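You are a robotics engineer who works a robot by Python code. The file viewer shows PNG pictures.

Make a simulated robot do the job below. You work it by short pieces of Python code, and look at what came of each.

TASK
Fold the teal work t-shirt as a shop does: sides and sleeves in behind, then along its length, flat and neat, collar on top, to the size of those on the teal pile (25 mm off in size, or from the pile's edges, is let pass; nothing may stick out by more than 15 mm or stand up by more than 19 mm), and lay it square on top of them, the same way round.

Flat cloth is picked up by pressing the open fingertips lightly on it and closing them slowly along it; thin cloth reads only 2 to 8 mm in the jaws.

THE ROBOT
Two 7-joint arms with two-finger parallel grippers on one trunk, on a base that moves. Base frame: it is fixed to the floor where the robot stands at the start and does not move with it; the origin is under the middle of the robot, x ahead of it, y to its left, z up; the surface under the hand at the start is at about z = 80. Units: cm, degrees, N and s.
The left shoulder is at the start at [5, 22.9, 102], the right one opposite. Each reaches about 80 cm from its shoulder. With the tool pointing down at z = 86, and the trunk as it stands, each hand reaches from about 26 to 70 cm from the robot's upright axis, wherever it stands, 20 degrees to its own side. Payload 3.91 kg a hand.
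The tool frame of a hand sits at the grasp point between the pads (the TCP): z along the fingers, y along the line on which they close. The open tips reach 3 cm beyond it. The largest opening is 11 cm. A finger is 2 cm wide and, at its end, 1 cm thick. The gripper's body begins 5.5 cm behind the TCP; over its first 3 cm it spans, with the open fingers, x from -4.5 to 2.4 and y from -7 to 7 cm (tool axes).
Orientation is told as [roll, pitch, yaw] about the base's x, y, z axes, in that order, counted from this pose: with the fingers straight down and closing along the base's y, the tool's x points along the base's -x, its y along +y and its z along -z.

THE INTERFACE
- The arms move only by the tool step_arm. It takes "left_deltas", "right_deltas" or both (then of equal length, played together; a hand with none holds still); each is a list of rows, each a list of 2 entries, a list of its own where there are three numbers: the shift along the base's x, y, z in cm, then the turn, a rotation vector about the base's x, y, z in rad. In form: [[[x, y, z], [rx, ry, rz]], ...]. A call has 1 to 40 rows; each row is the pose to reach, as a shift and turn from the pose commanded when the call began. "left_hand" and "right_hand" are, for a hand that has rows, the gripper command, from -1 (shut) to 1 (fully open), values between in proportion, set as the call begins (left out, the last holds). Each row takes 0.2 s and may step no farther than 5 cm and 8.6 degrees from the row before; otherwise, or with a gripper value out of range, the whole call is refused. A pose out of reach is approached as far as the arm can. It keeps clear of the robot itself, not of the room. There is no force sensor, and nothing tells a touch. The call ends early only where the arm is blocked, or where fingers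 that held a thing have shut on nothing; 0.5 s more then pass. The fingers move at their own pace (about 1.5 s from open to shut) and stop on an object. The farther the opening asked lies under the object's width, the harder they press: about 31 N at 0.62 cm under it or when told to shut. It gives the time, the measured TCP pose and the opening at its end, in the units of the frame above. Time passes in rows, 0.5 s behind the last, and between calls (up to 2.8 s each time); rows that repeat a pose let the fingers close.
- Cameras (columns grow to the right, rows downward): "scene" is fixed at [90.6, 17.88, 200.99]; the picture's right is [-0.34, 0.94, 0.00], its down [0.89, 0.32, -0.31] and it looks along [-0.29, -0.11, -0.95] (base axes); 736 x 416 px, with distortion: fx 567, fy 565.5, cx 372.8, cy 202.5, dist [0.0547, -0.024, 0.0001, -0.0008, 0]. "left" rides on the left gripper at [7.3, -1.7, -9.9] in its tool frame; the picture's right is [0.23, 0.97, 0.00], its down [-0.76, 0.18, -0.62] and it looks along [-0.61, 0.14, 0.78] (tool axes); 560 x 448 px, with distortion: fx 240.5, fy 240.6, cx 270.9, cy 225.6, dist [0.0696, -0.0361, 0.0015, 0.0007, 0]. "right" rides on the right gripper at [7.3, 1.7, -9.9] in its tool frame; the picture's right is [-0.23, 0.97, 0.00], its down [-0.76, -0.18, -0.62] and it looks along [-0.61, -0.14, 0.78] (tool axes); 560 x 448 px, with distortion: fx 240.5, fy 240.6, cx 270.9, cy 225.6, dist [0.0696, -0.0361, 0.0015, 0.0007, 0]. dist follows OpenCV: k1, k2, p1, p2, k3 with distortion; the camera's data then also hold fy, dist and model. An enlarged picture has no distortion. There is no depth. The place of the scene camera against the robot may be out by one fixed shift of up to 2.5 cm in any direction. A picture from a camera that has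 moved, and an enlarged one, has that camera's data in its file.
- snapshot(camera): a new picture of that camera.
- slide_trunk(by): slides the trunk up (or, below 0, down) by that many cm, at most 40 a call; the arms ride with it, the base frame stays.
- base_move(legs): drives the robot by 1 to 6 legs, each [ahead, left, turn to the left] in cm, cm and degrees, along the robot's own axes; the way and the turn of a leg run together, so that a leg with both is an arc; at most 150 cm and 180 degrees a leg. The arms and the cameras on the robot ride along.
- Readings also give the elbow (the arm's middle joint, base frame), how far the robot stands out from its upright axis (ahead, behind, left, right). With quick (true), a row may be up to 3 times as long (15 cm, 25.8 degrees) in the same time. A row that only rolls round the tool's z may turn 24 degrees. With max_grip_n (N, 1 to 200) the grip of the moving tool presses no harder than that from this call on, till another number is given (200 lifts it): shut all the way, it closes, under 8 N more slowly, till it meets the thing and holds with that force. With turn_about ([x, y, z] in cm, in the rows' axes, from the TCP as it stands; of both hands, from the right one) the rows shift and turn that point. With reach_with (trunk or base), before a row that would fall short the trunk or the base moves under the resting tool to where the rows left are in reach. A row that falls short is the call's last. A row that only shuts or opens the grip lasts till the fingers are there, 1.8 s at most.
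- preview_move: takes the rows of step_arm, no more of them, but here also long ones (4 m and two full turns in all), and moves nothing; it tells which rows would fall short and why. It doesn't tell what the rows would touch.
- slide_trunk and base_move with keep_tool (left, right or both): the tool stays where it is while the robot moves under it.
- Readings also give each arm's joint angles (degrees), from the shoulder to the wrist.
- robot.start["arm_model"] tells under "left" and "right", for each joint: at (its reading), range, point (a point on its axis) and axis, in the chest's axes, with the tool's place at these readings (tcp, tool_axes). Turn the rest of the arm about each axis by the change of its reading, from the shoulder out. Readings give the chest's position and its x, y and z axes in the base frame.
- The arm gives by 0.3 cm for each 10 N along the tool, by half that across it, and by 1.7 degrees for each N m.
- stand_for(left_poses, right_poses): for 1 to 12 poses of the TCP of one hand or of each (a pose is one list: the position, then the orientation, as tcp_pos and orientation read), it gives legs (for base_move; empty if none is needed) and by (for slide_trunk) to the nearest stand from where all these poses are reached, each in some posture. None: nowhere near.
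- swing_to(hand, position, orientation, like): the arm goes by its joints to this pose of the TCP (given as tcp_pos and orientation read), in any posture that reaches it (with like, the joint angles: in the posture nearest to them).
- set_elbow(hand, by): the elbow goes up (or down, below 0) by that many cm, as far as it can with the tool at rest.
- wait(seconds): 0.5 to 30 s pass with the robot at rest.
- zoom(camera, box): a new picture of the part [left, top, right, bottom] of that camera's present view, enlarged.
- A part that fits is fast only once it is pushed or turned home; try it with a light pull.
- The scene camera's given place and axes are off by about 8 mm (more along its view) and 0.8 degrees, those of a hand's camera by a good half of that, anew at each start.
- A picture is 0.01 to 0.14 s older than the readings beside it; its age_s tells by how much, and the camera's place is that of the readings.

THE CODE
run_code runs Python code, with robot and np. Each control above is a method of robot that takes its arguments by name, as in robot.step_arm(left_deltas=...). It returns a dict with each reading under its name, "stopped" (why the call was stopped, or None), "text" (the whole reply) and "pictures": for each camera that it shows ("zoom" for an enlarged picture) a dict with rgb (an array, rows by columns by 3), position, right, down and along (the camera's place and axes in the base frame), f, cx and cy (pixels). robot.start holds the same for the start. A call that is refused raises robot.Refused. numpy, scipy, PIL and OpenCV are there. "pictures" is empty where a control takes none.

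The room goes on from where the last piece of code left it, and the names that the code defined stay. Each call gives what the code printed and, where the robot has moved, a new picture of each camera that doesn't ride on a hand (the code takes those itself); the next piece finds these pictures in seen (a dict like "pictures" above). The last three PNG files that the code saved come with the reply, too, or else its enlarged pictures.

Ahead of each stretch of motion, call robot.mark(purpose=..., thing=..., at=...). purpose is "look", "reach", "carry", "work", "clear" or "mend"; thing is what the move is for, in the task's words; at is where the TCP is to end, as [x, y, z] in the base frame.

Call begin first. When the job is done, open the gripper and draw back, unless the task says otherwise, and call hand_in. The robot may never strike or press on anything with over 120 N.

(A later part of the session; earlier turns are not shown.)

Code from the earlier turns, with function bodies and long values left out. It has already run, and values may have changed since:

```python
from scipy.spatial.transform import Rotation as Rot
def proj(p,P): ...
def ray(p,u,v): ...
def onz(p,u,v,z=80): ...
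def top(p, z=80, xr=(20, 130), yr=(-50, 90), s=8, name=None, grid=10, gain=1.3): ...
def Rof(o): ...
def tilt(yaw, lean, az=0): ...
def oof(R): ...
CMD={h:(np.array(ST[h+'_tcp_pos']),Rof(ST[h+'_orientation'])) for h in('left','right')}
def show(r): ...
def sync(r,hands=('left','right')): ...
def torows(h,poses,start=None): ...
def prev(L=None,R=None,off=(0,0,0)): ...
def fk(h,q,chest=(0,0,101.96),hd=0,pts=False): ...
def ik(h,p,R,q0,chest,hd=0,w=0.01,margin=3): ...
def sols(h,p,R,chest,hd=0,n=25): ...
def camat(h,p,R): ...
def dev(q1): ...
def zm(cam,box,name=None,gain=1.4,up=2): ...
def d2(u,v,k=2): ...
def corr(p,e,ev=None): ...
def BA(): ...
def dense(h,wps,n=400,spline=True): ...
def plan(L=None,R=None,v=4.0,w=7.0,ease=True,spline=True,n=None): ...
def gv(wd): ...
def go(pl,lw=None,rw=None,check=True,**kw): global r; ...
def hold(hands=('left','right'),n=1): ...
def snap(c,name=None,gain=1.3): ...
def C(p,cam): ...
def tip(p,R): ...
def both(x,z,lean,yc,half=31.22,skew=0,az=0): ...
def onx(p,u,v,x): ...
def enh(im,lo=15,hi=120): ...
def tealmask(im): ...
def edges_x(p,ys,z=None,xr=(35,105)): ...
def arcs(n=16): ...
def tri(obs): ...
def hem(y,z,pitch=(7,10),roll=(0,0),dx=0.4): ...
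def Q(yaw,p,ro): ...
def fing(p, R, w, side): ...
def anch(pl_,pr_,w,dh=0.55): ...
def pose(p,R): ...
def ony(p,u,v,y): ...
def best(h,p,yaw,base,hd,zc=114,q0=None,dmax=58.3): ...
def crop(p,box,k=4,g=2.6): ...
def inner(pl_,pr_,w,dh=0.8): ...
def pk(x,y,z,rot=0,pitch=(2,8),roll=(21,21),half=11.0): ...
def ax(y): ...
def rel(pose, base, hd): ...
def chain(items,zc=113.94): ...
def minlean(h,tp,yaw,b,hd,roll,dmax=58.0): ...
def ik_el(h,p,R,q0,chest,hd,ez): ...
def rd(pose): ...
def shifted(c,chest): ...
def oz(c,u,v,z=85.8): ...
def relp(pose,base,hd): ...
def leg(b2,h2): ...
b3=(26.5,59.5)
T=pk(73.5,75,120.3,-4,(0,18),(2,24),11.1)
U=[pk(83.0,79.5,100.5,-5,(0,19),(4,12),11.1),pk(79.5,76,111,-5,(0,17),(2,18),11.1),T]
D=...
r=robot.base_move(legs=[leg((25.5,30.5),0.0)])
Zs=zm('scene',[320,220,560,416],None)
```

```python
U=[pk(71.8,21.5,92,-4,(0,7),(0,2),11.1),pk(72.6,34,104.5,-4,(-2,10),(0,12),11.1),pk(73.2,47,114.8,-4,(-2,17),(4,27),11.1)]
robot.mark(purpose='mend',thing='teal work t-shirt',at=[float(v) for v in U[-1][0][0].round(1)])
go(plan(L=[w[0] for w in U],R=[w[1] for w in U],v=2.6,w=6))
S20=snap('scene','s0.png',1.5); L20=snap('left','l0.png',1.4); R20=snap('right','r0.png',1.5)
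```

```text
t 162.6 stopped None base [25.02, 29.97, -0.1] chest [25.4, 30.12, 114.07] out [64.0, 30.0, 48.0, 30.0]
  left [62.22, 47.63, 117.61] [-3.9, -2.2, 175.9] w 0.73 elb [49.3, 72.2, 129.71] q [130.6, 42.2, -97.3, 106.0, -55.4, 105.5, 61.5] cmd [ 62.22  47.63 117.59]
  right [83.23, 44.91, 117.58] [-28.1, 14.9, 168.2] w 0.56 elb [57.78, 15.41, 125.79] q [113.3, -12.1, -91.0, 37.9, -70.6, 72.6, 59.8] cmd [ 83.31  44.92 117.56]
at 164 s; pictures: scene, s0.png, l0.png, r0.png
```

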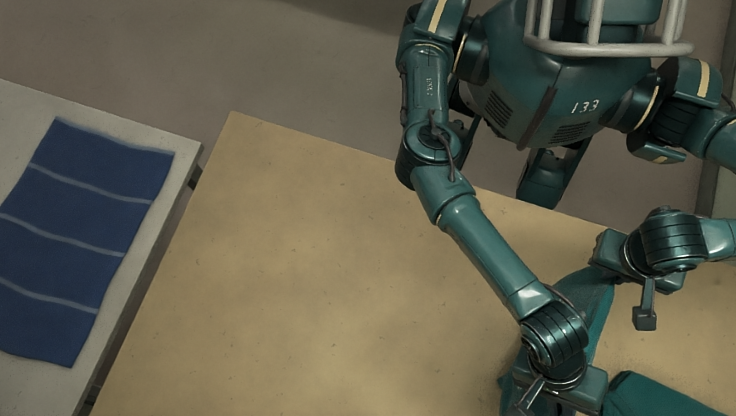

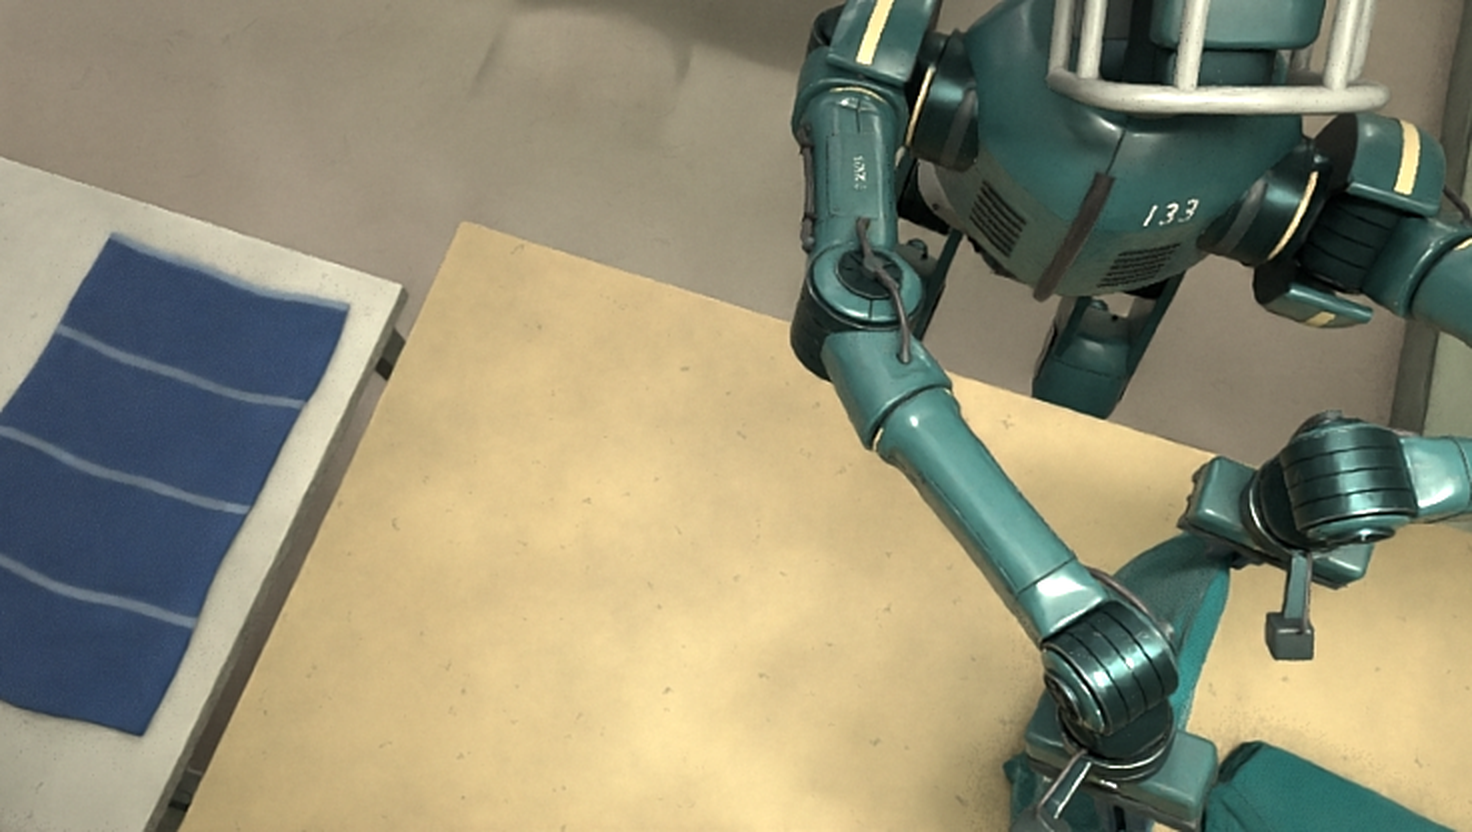

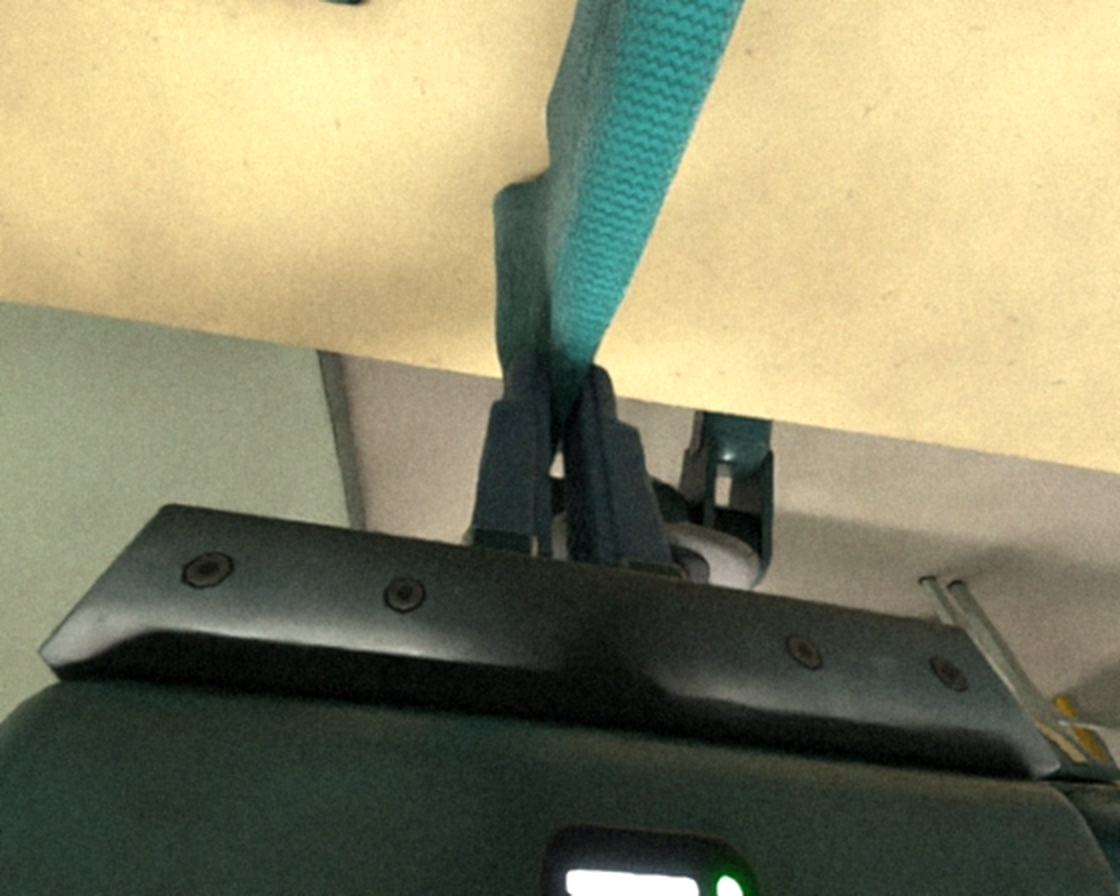

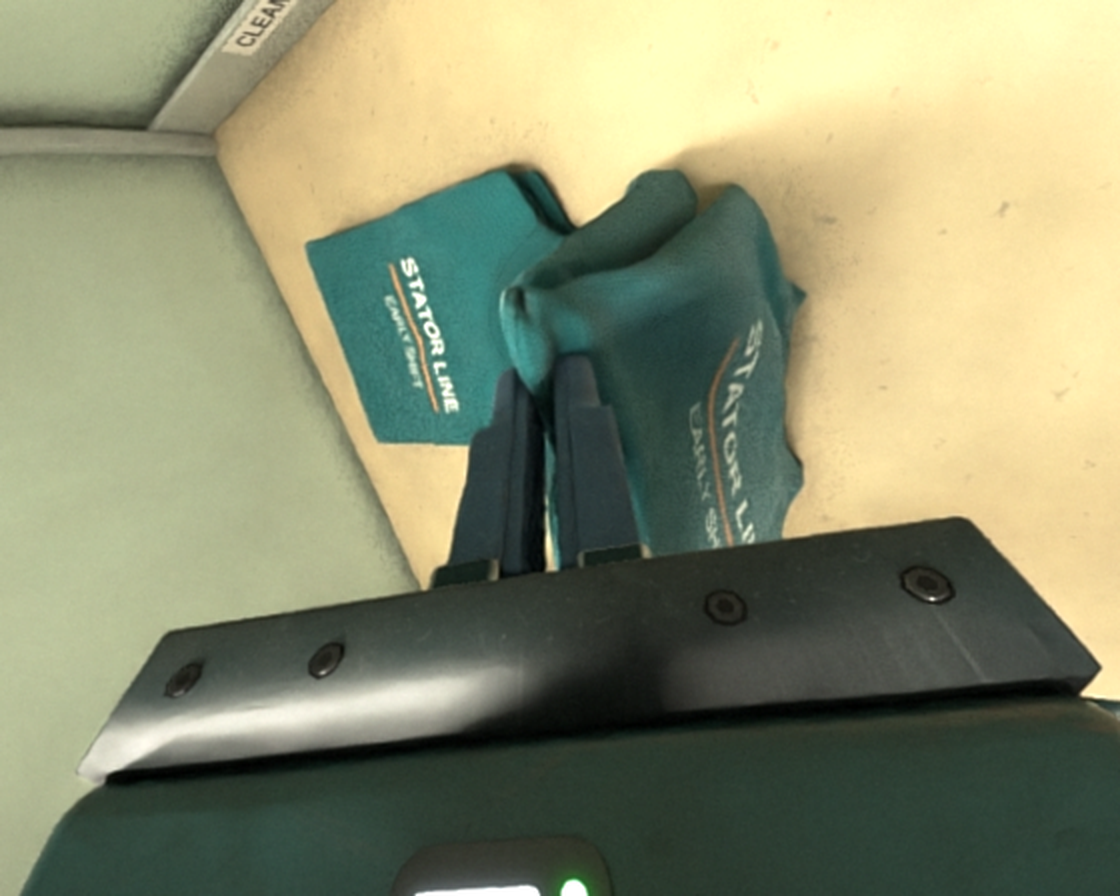

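```python
cr=C(R20,'right'); cs=C(S20,'scene')
print(oz(cr,804,295,80.6),oz(cr,802,470,80.6),oz(cs,1005,767,80.6), tri([(cr,(804,295)),(cs,(1005,767))]), tri([(cr,(802,470)),(cs,(1005,767))]))
Zc=zm('right',[300,70,440,280],'zc.png',1.7); Za=zm('scene',[480,330,580,416],'za.png',2.2)
```

```text
[80.  42.9 80.6] [64.1 44.5 80.6] [80.4 43.8 80.6] (array([81.04, 42.22, 87.7 ]), [0.11, 0.11]) (array([ 83.03,  37.7 , 117.96]), [1.66, 1.66])
at 165 s; pictures: zc.png, za.png
```

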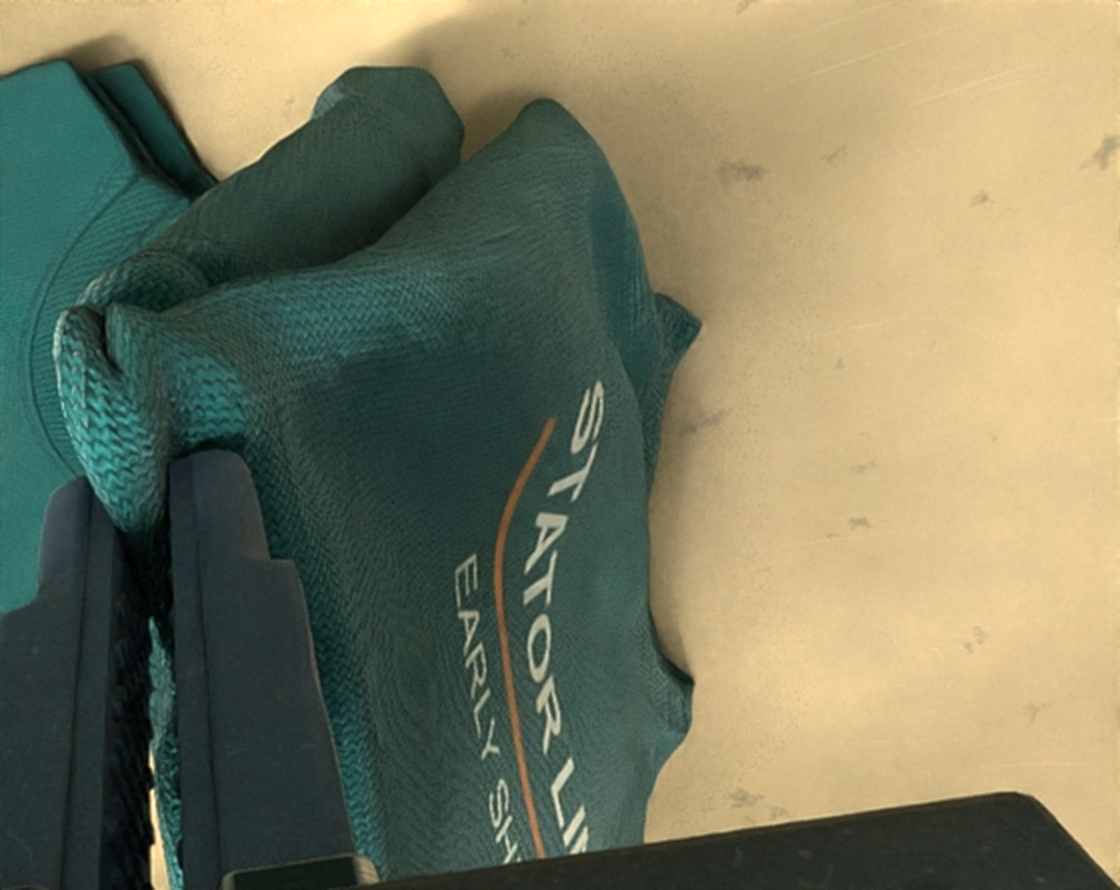

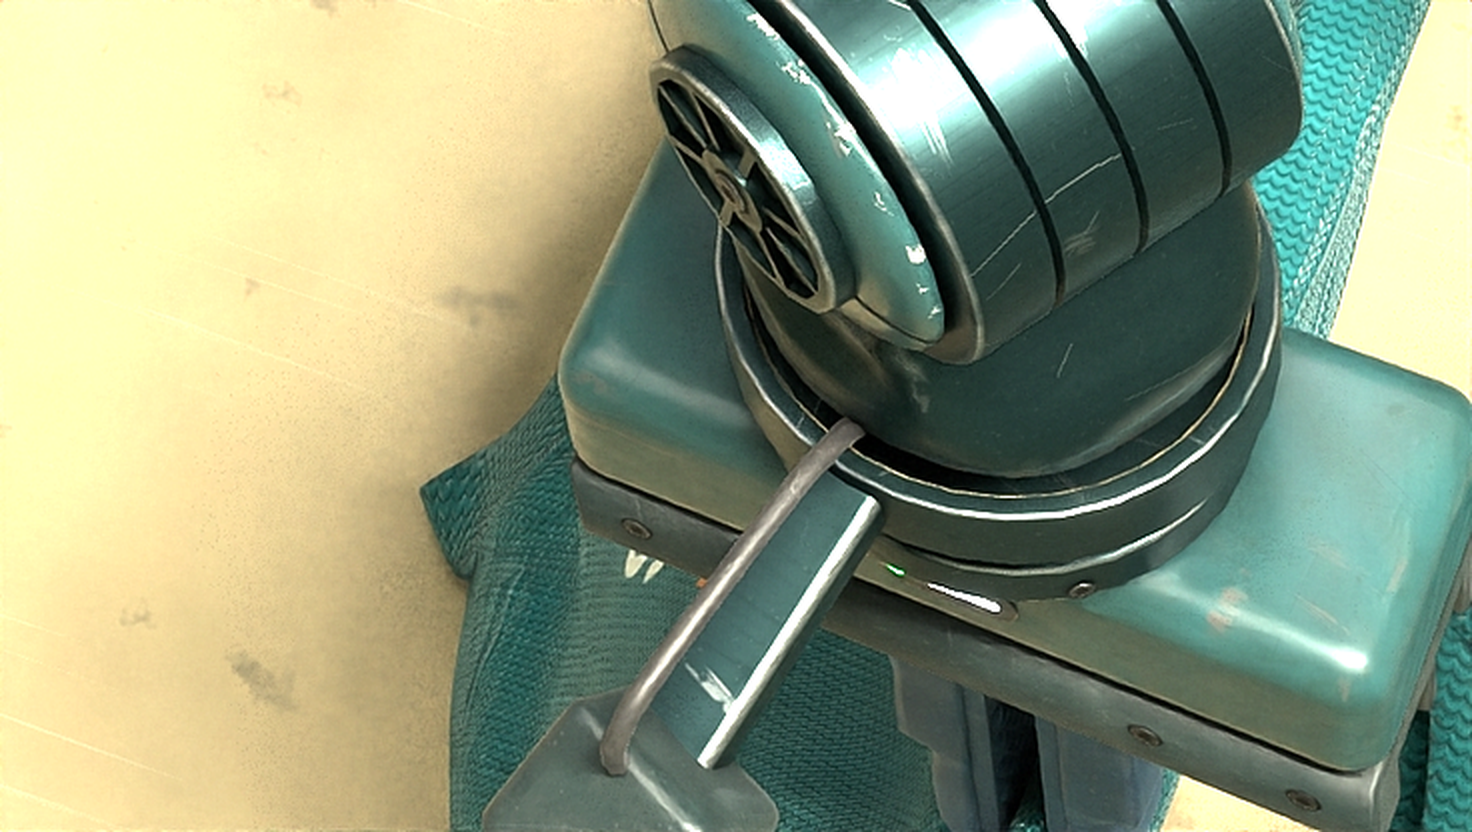

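```python
D=[pk(73.2,47,116.8,-4,(-2,17),(4,27),11.1),pk(73.0,43,115.6,-4,(-2,15),(2,20),11.1),pk(72.8,37,113.0,-4,(-2,12),(0,13),11.1),pk(72.3,26,104,-4,(-1,9),(-3,4),11.1),pk(71.7,15,91.5,-4,(0,7),(-10,-6),11.1),pk(71.1,7,82.8,-4,(2,8),(-18,-14),11.1)]
chain([(w,(25.4,30.12),-0.1) for w in D[-3:]])
robot.mark(purpose='mend',thing='teal work t-shirt',at=[float(v) for v in D[-1][0][0].round(1)])
a1=plan(L=[D[0][0]],R=[D[0][1]],v=1,ease=False,n=2)
keep=dict(CMD); CMD['left'],CMD['right']=D[0]
a2=plan(L=[w[0] for w in D[1:]],R=[w[1] for w in D[1:]],v=2.6,w=6)
CMD.update(keep)
go({h:a1[h]+a2[h] for h in a1})
S21=snap('scene',None); L21=snap('left',None); R21=snap('right','r0.png',1.2)
Za=zm('scene',[400,240,560,416],'za.png',2.0,up=2.4)
Zs=zm('scene',[310,220,560,416],None); top(C(Zs,'scene'),81.5,(48,96),(-2,50),20,'t.png',grid=5,gain=2.0);
```

```text
b [25.4 30.1]  -0.1 | l [ 61.  27. 107.] e 0.0 0.0 q [118  12 -98 101 -62  81  81] elb [ 58.  58. 128.] | r [ 83.  25. 107.] e 0.0 0.0 q [ 111   13 -103   65  -73   83   55] elb [ 59.   2. 124.] 
b [25.4 30.1]  -0.1 | l [61. 16. 94.] e 0.0 0.0 q [ 105   -5 -106   92  -75   63   88] elb [ 60.  49. 121.] | r [82. 14. 95.] e 0.0 0.0 q [ 103   24 -113   75  -83   77   53] elb [ 59.  -4. 120.] 
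b [25.4 30.1]  -0.1 | l [60.  9. 85.] e 0.0 0.0 q [  93  -16 -113   80  -85   49   92] elb [ 60.  43. 115.] | r [82.  7. 86.] e 0.0 0.0 q [  97   28 -121   77  -93   71   53] elb [ 58.  -6. 116.] 
t 170.2 stopped None base [25.02, 29.97, -0.1] chest [25.4, 30.12, 114.13] out [65.0, 30.0, 30.0, 44.0]
  left [59.93, 8.74, 85.52] [17.8, 2.0, 176.8] w 0.7 elb [59.49, 41.81, 116.31] q [96.1, -17.4, -115.9, 80.0, -81.3, 46.3, 91.9] cmd [59.99  8.78 85.45]
  right [81.78, 6.85, 85.93] [13.9, 7.6, 177.8] w 0.53 elb [58.19, -6.17, 116.0] q [95.8, 28.4, -118.9, 76.3, -93.9, 71.7, 52.6] cmd [81.81  6.9  85.88]
at 172 s; pictures: scene, r0.png, za.png, t.png
```

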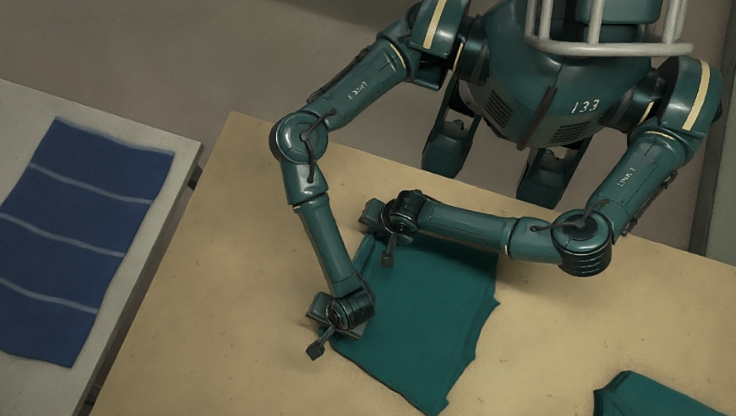

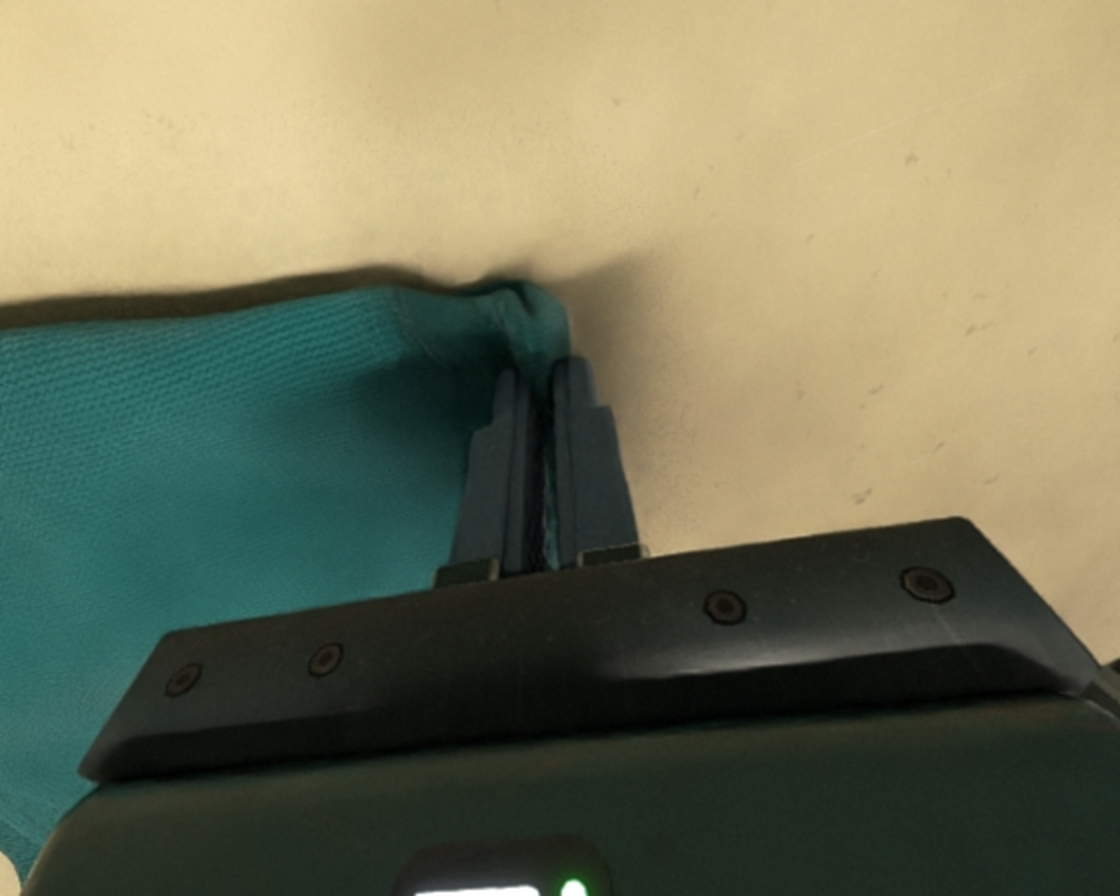

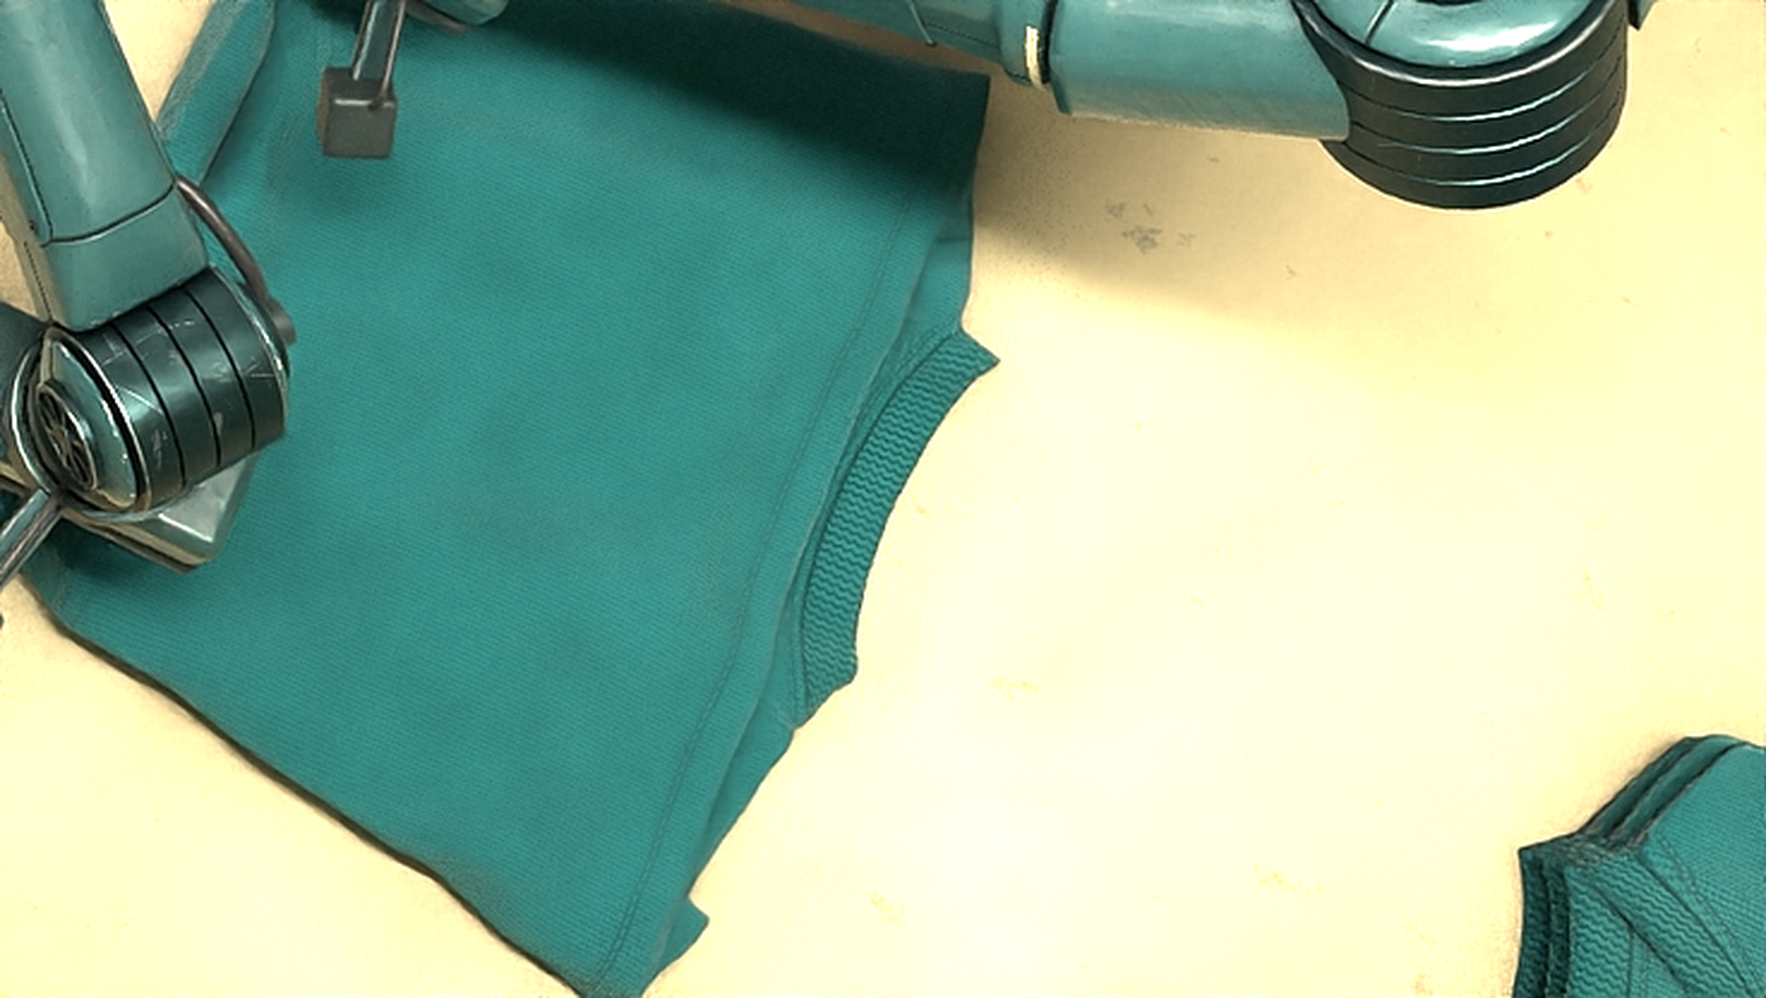

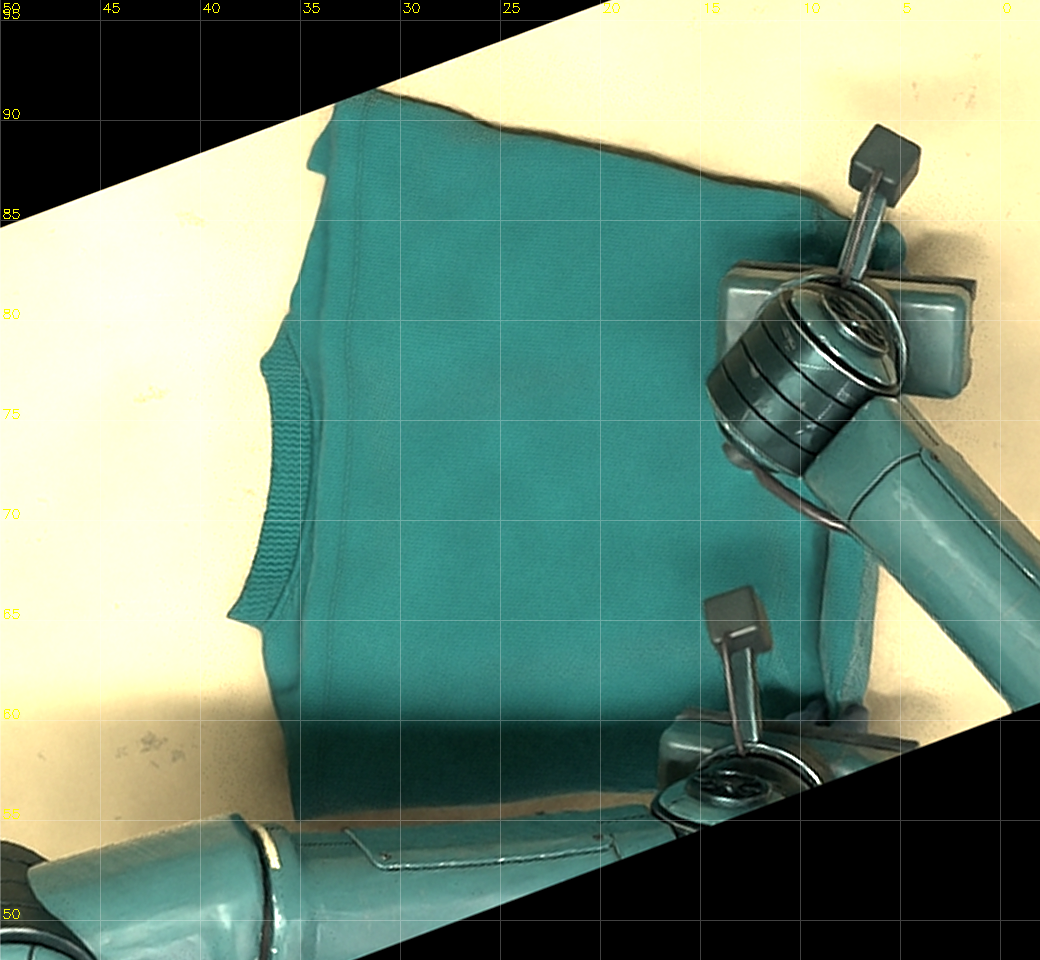

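```python
ps=robot.start['pictures']
print('table leg foot',onz(C(ps['right'],'right'),230,83,0).round(1),onz(C(ps['left'],'left'),119,52,0).round(1))
cs0=C(ps['scene'],'scene'); print('start knee by height',[onz(cs0,438,163,z).round(1) for z in(30,40,50)])
Zb=zm('left',[0,100,280,324],'zb.png',1.6)
```

```text
table leg foot [ 47.7 -28.3   0. ] [ 48.1 -28.3   0. ]
start knee by height [array([18.1, 15.4, 30. ]), array([22.3, 15.6, 40. ]), array([26.5, 15.8, 50. ])]
at 175 s; pictures: zb.png
```

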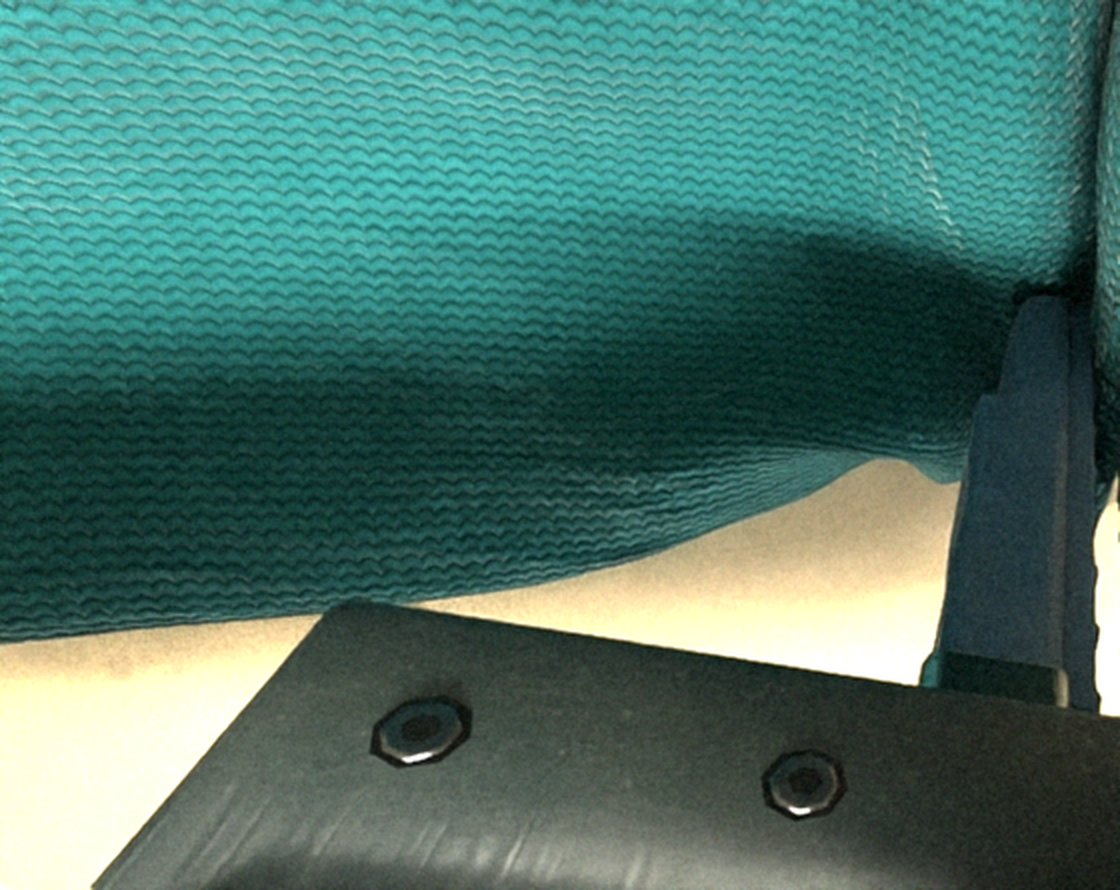

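```python
Z4=Rot.from_euler('z',-4,degrees=True)
RL=Z4*Q(180,2,12); RR=Z4*Q(-180,7,12); w=4.2
def seqp(*parts):
    # join several plans, each begun where the last one ends
    keep=dict(CMD); out={}
    for kw in parts:
        pl=plan(**kw)
        n=len(next(iter(pl.values())))
        for h in('left','right'):
            out.setdefault(h,[]).extend(pl.get(h,[CMD[h]]*n)); CMD[h]=out[h][-1]
    CMD.update(keep); return out
rel1=pk(71.0,5.4,82.9,-4,(2,8),(-18,-14),11.1); rel2=pk(71.2,7,87.5,-4,(2,8),(-12,-10),10.8)
pL=np.array([63,32.6,80.6]); pR=np.array([81,31.3,81.0])
robot.mark(purpose='mend',thing='teal work t-shirt',at=[float(v) for v in fing(pL,RL,w,-1)[0].round(1)])
go(seqp(dict(L=[rel1[0]],R=[rel1[1]],ease=False,n=4),
        dict(L=[rel2[0],fing(pL+[0,-8,6.5],RL,w,-1),fing(pL+[0,0,2],RL,w,-1)],R=[rel2[1],fing(pR+[0,-8,6.5],RR,w,-1),fing(pR+[0,0,2],RR,w,-1)],v=3.2,w=6),
        dict(L=[fing(pL,RL,w,-1)],R=[fing(pR,RR,w,-1)],ease=False,n=3)),lw=w,rw=w)
S22=snap('scene','s0.png',1.6); L22=snap('left','l0.png',1.5); R22=snap('right','r0.png',1.3)
```

```text
t 179.0 stopped None base [25.02, 29.97, -0.1] chest [25.36, 30.1, 114.06] out [64.0, 30.0, 31.0, 31.0]
  left [62.97, 34.39, 84.26] [-12.2, 2.2, 175.4] w 4.17 elb [60.91, 54.7, 120.49] q [104.3, 6.4, -126.4, 105.1, -86.2, 65.4, 89.2] cmd [63.02 34.42 84.05]
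  right [80.74, 33.11, 84.54] [-11.9, 6.9, 174.6] w 4.23 elb [61.19, 6.32, 111.91] q [87.2, 4.8, -108.2, 63.5, -84.8, 58.6, 62.8] cmd [80.76 33.15 84.43]
at 179 s; pictures: scene, s0.png, l0.png, r0.png
```

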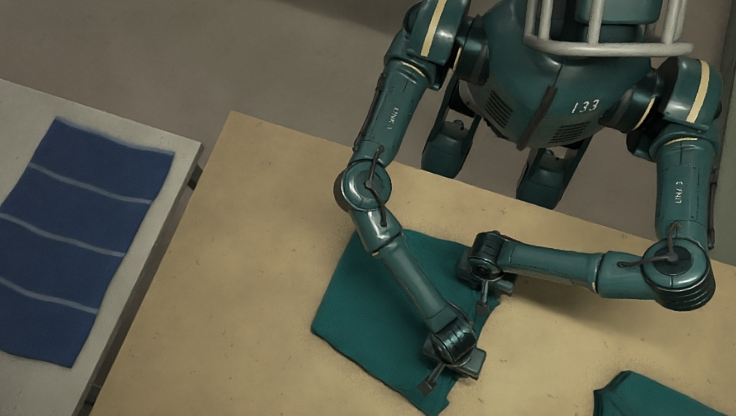

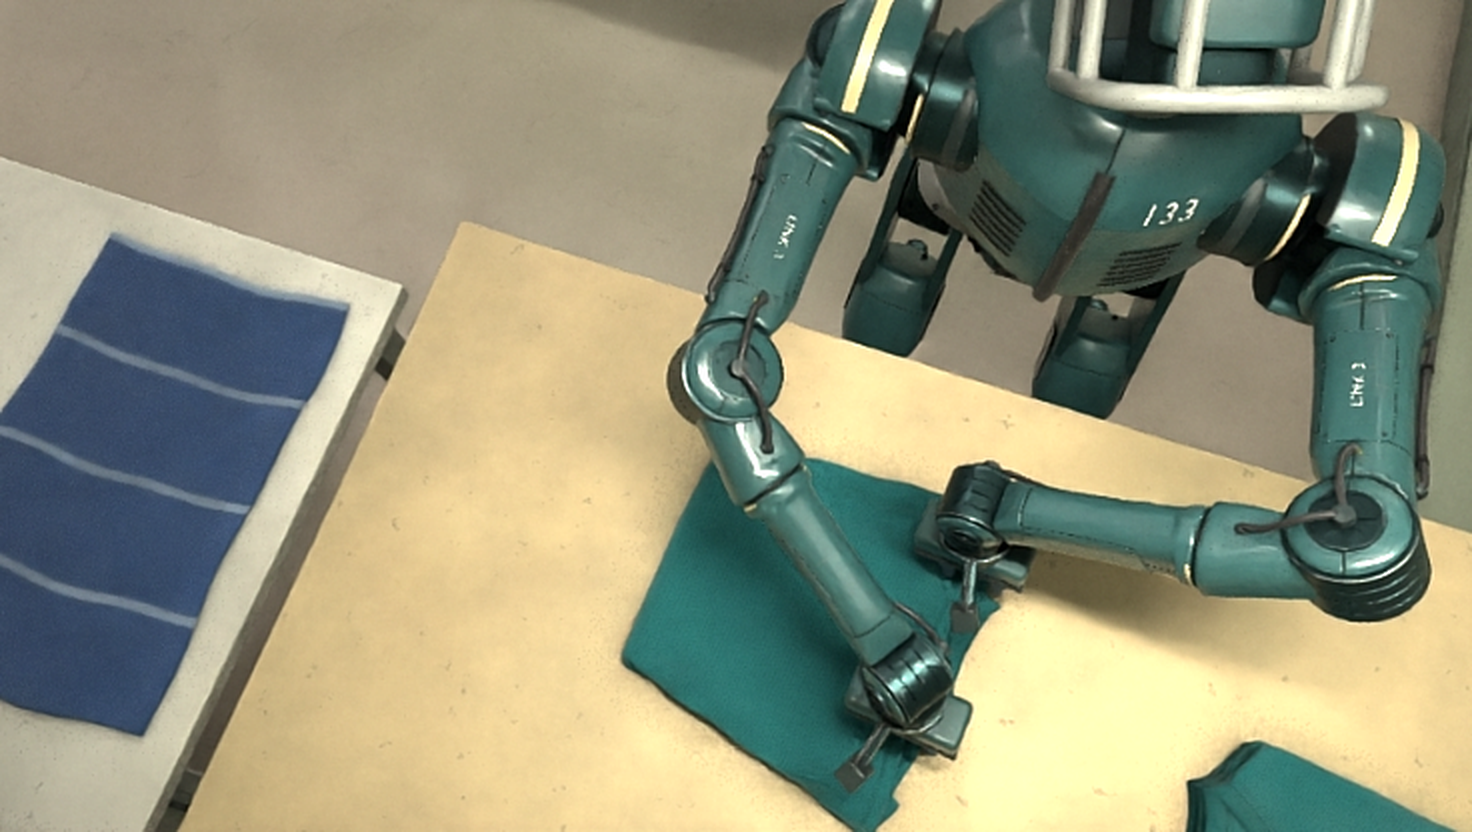

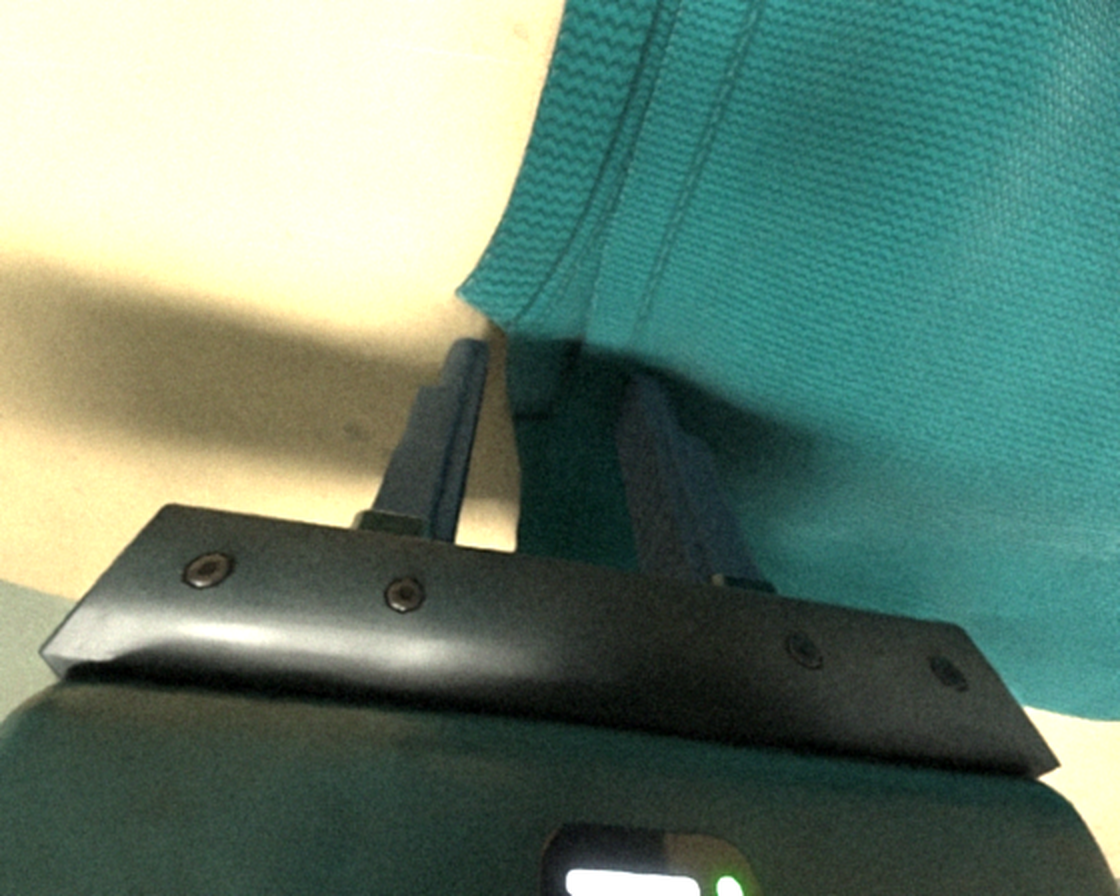

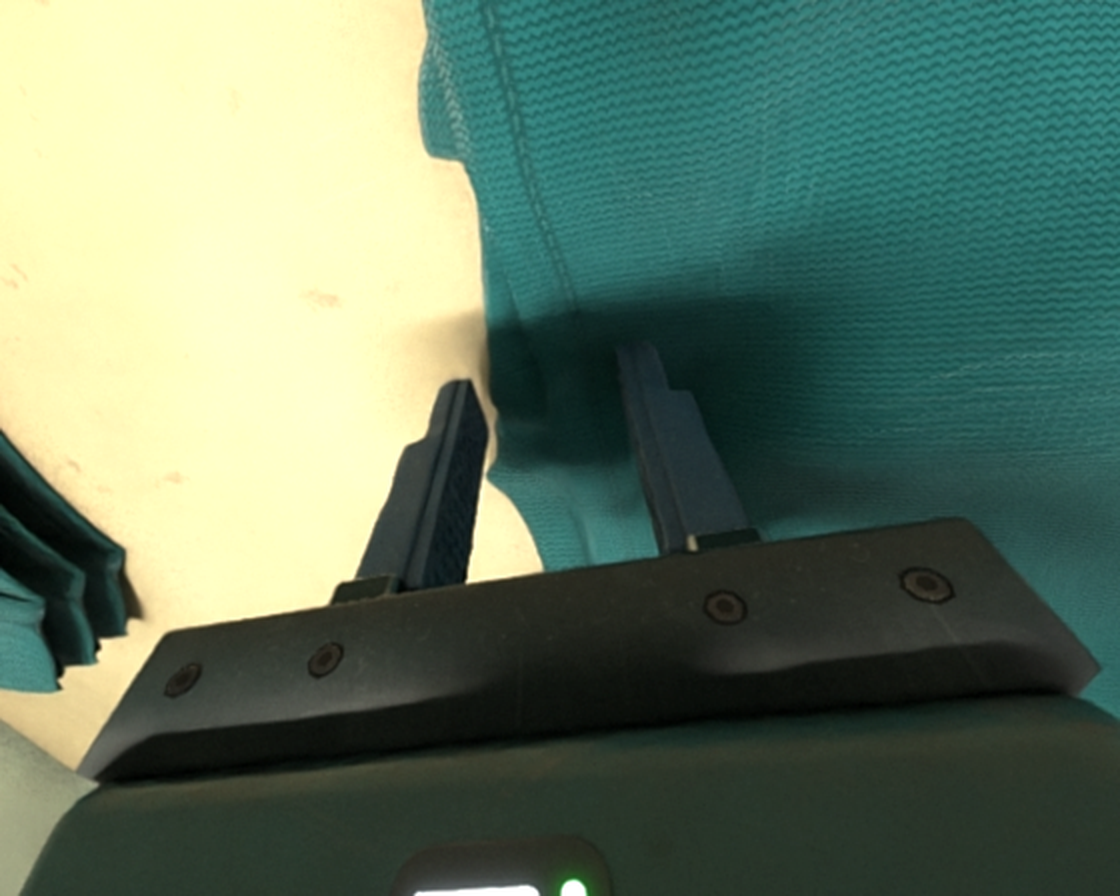

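```python
d=np.array([0.9,13,0]); RR2=Z4*Q(-180,9,13)
tL=fing(pL+d,RL,w,-1); tR=fing(pR+d+[0,0,-0.06],RR2,w,-1)
robot.mark(purpose='mend',thing='teal work t-shirt',at=[float(v) for v in tL[0].round(1)])
go(plan(L=[tL],R=[tR],v=1.5))
S23=snap('scene','s0.png',1.6); L23=snap('left','l0.png',1.5); R23=snap('right','r0.png',1.3)
```

```text
t 181.7 stopped None base [25.02, 29.96, -0.1] chest [25.35, 30.07, 113.89] out [64.0, 30.0, 46.0, 30.0]
  left [63.86, 47.27, 84.21] [-11.9, 2.2, 175.4] w 4.2 elb [57.09, 68.52, 118.3] q [102.1, 33.4, -126.4, 116.5, -99.1, 70.2, 79.1] cmd [63.92 47.42 84.05]
  right [81.51, 45.98, 84.57] [-13.1, 8.6, 174.0] w 4.23 elb [57.49, 21.2, 109.0] q [80.9, -23.7, -105.1, 25.2, -82.5, 62.1, 53.6] cmd [81.56 46.1  84.39]
at 182 s; pictures: scene, s0.png, l0.png, r0.png
```

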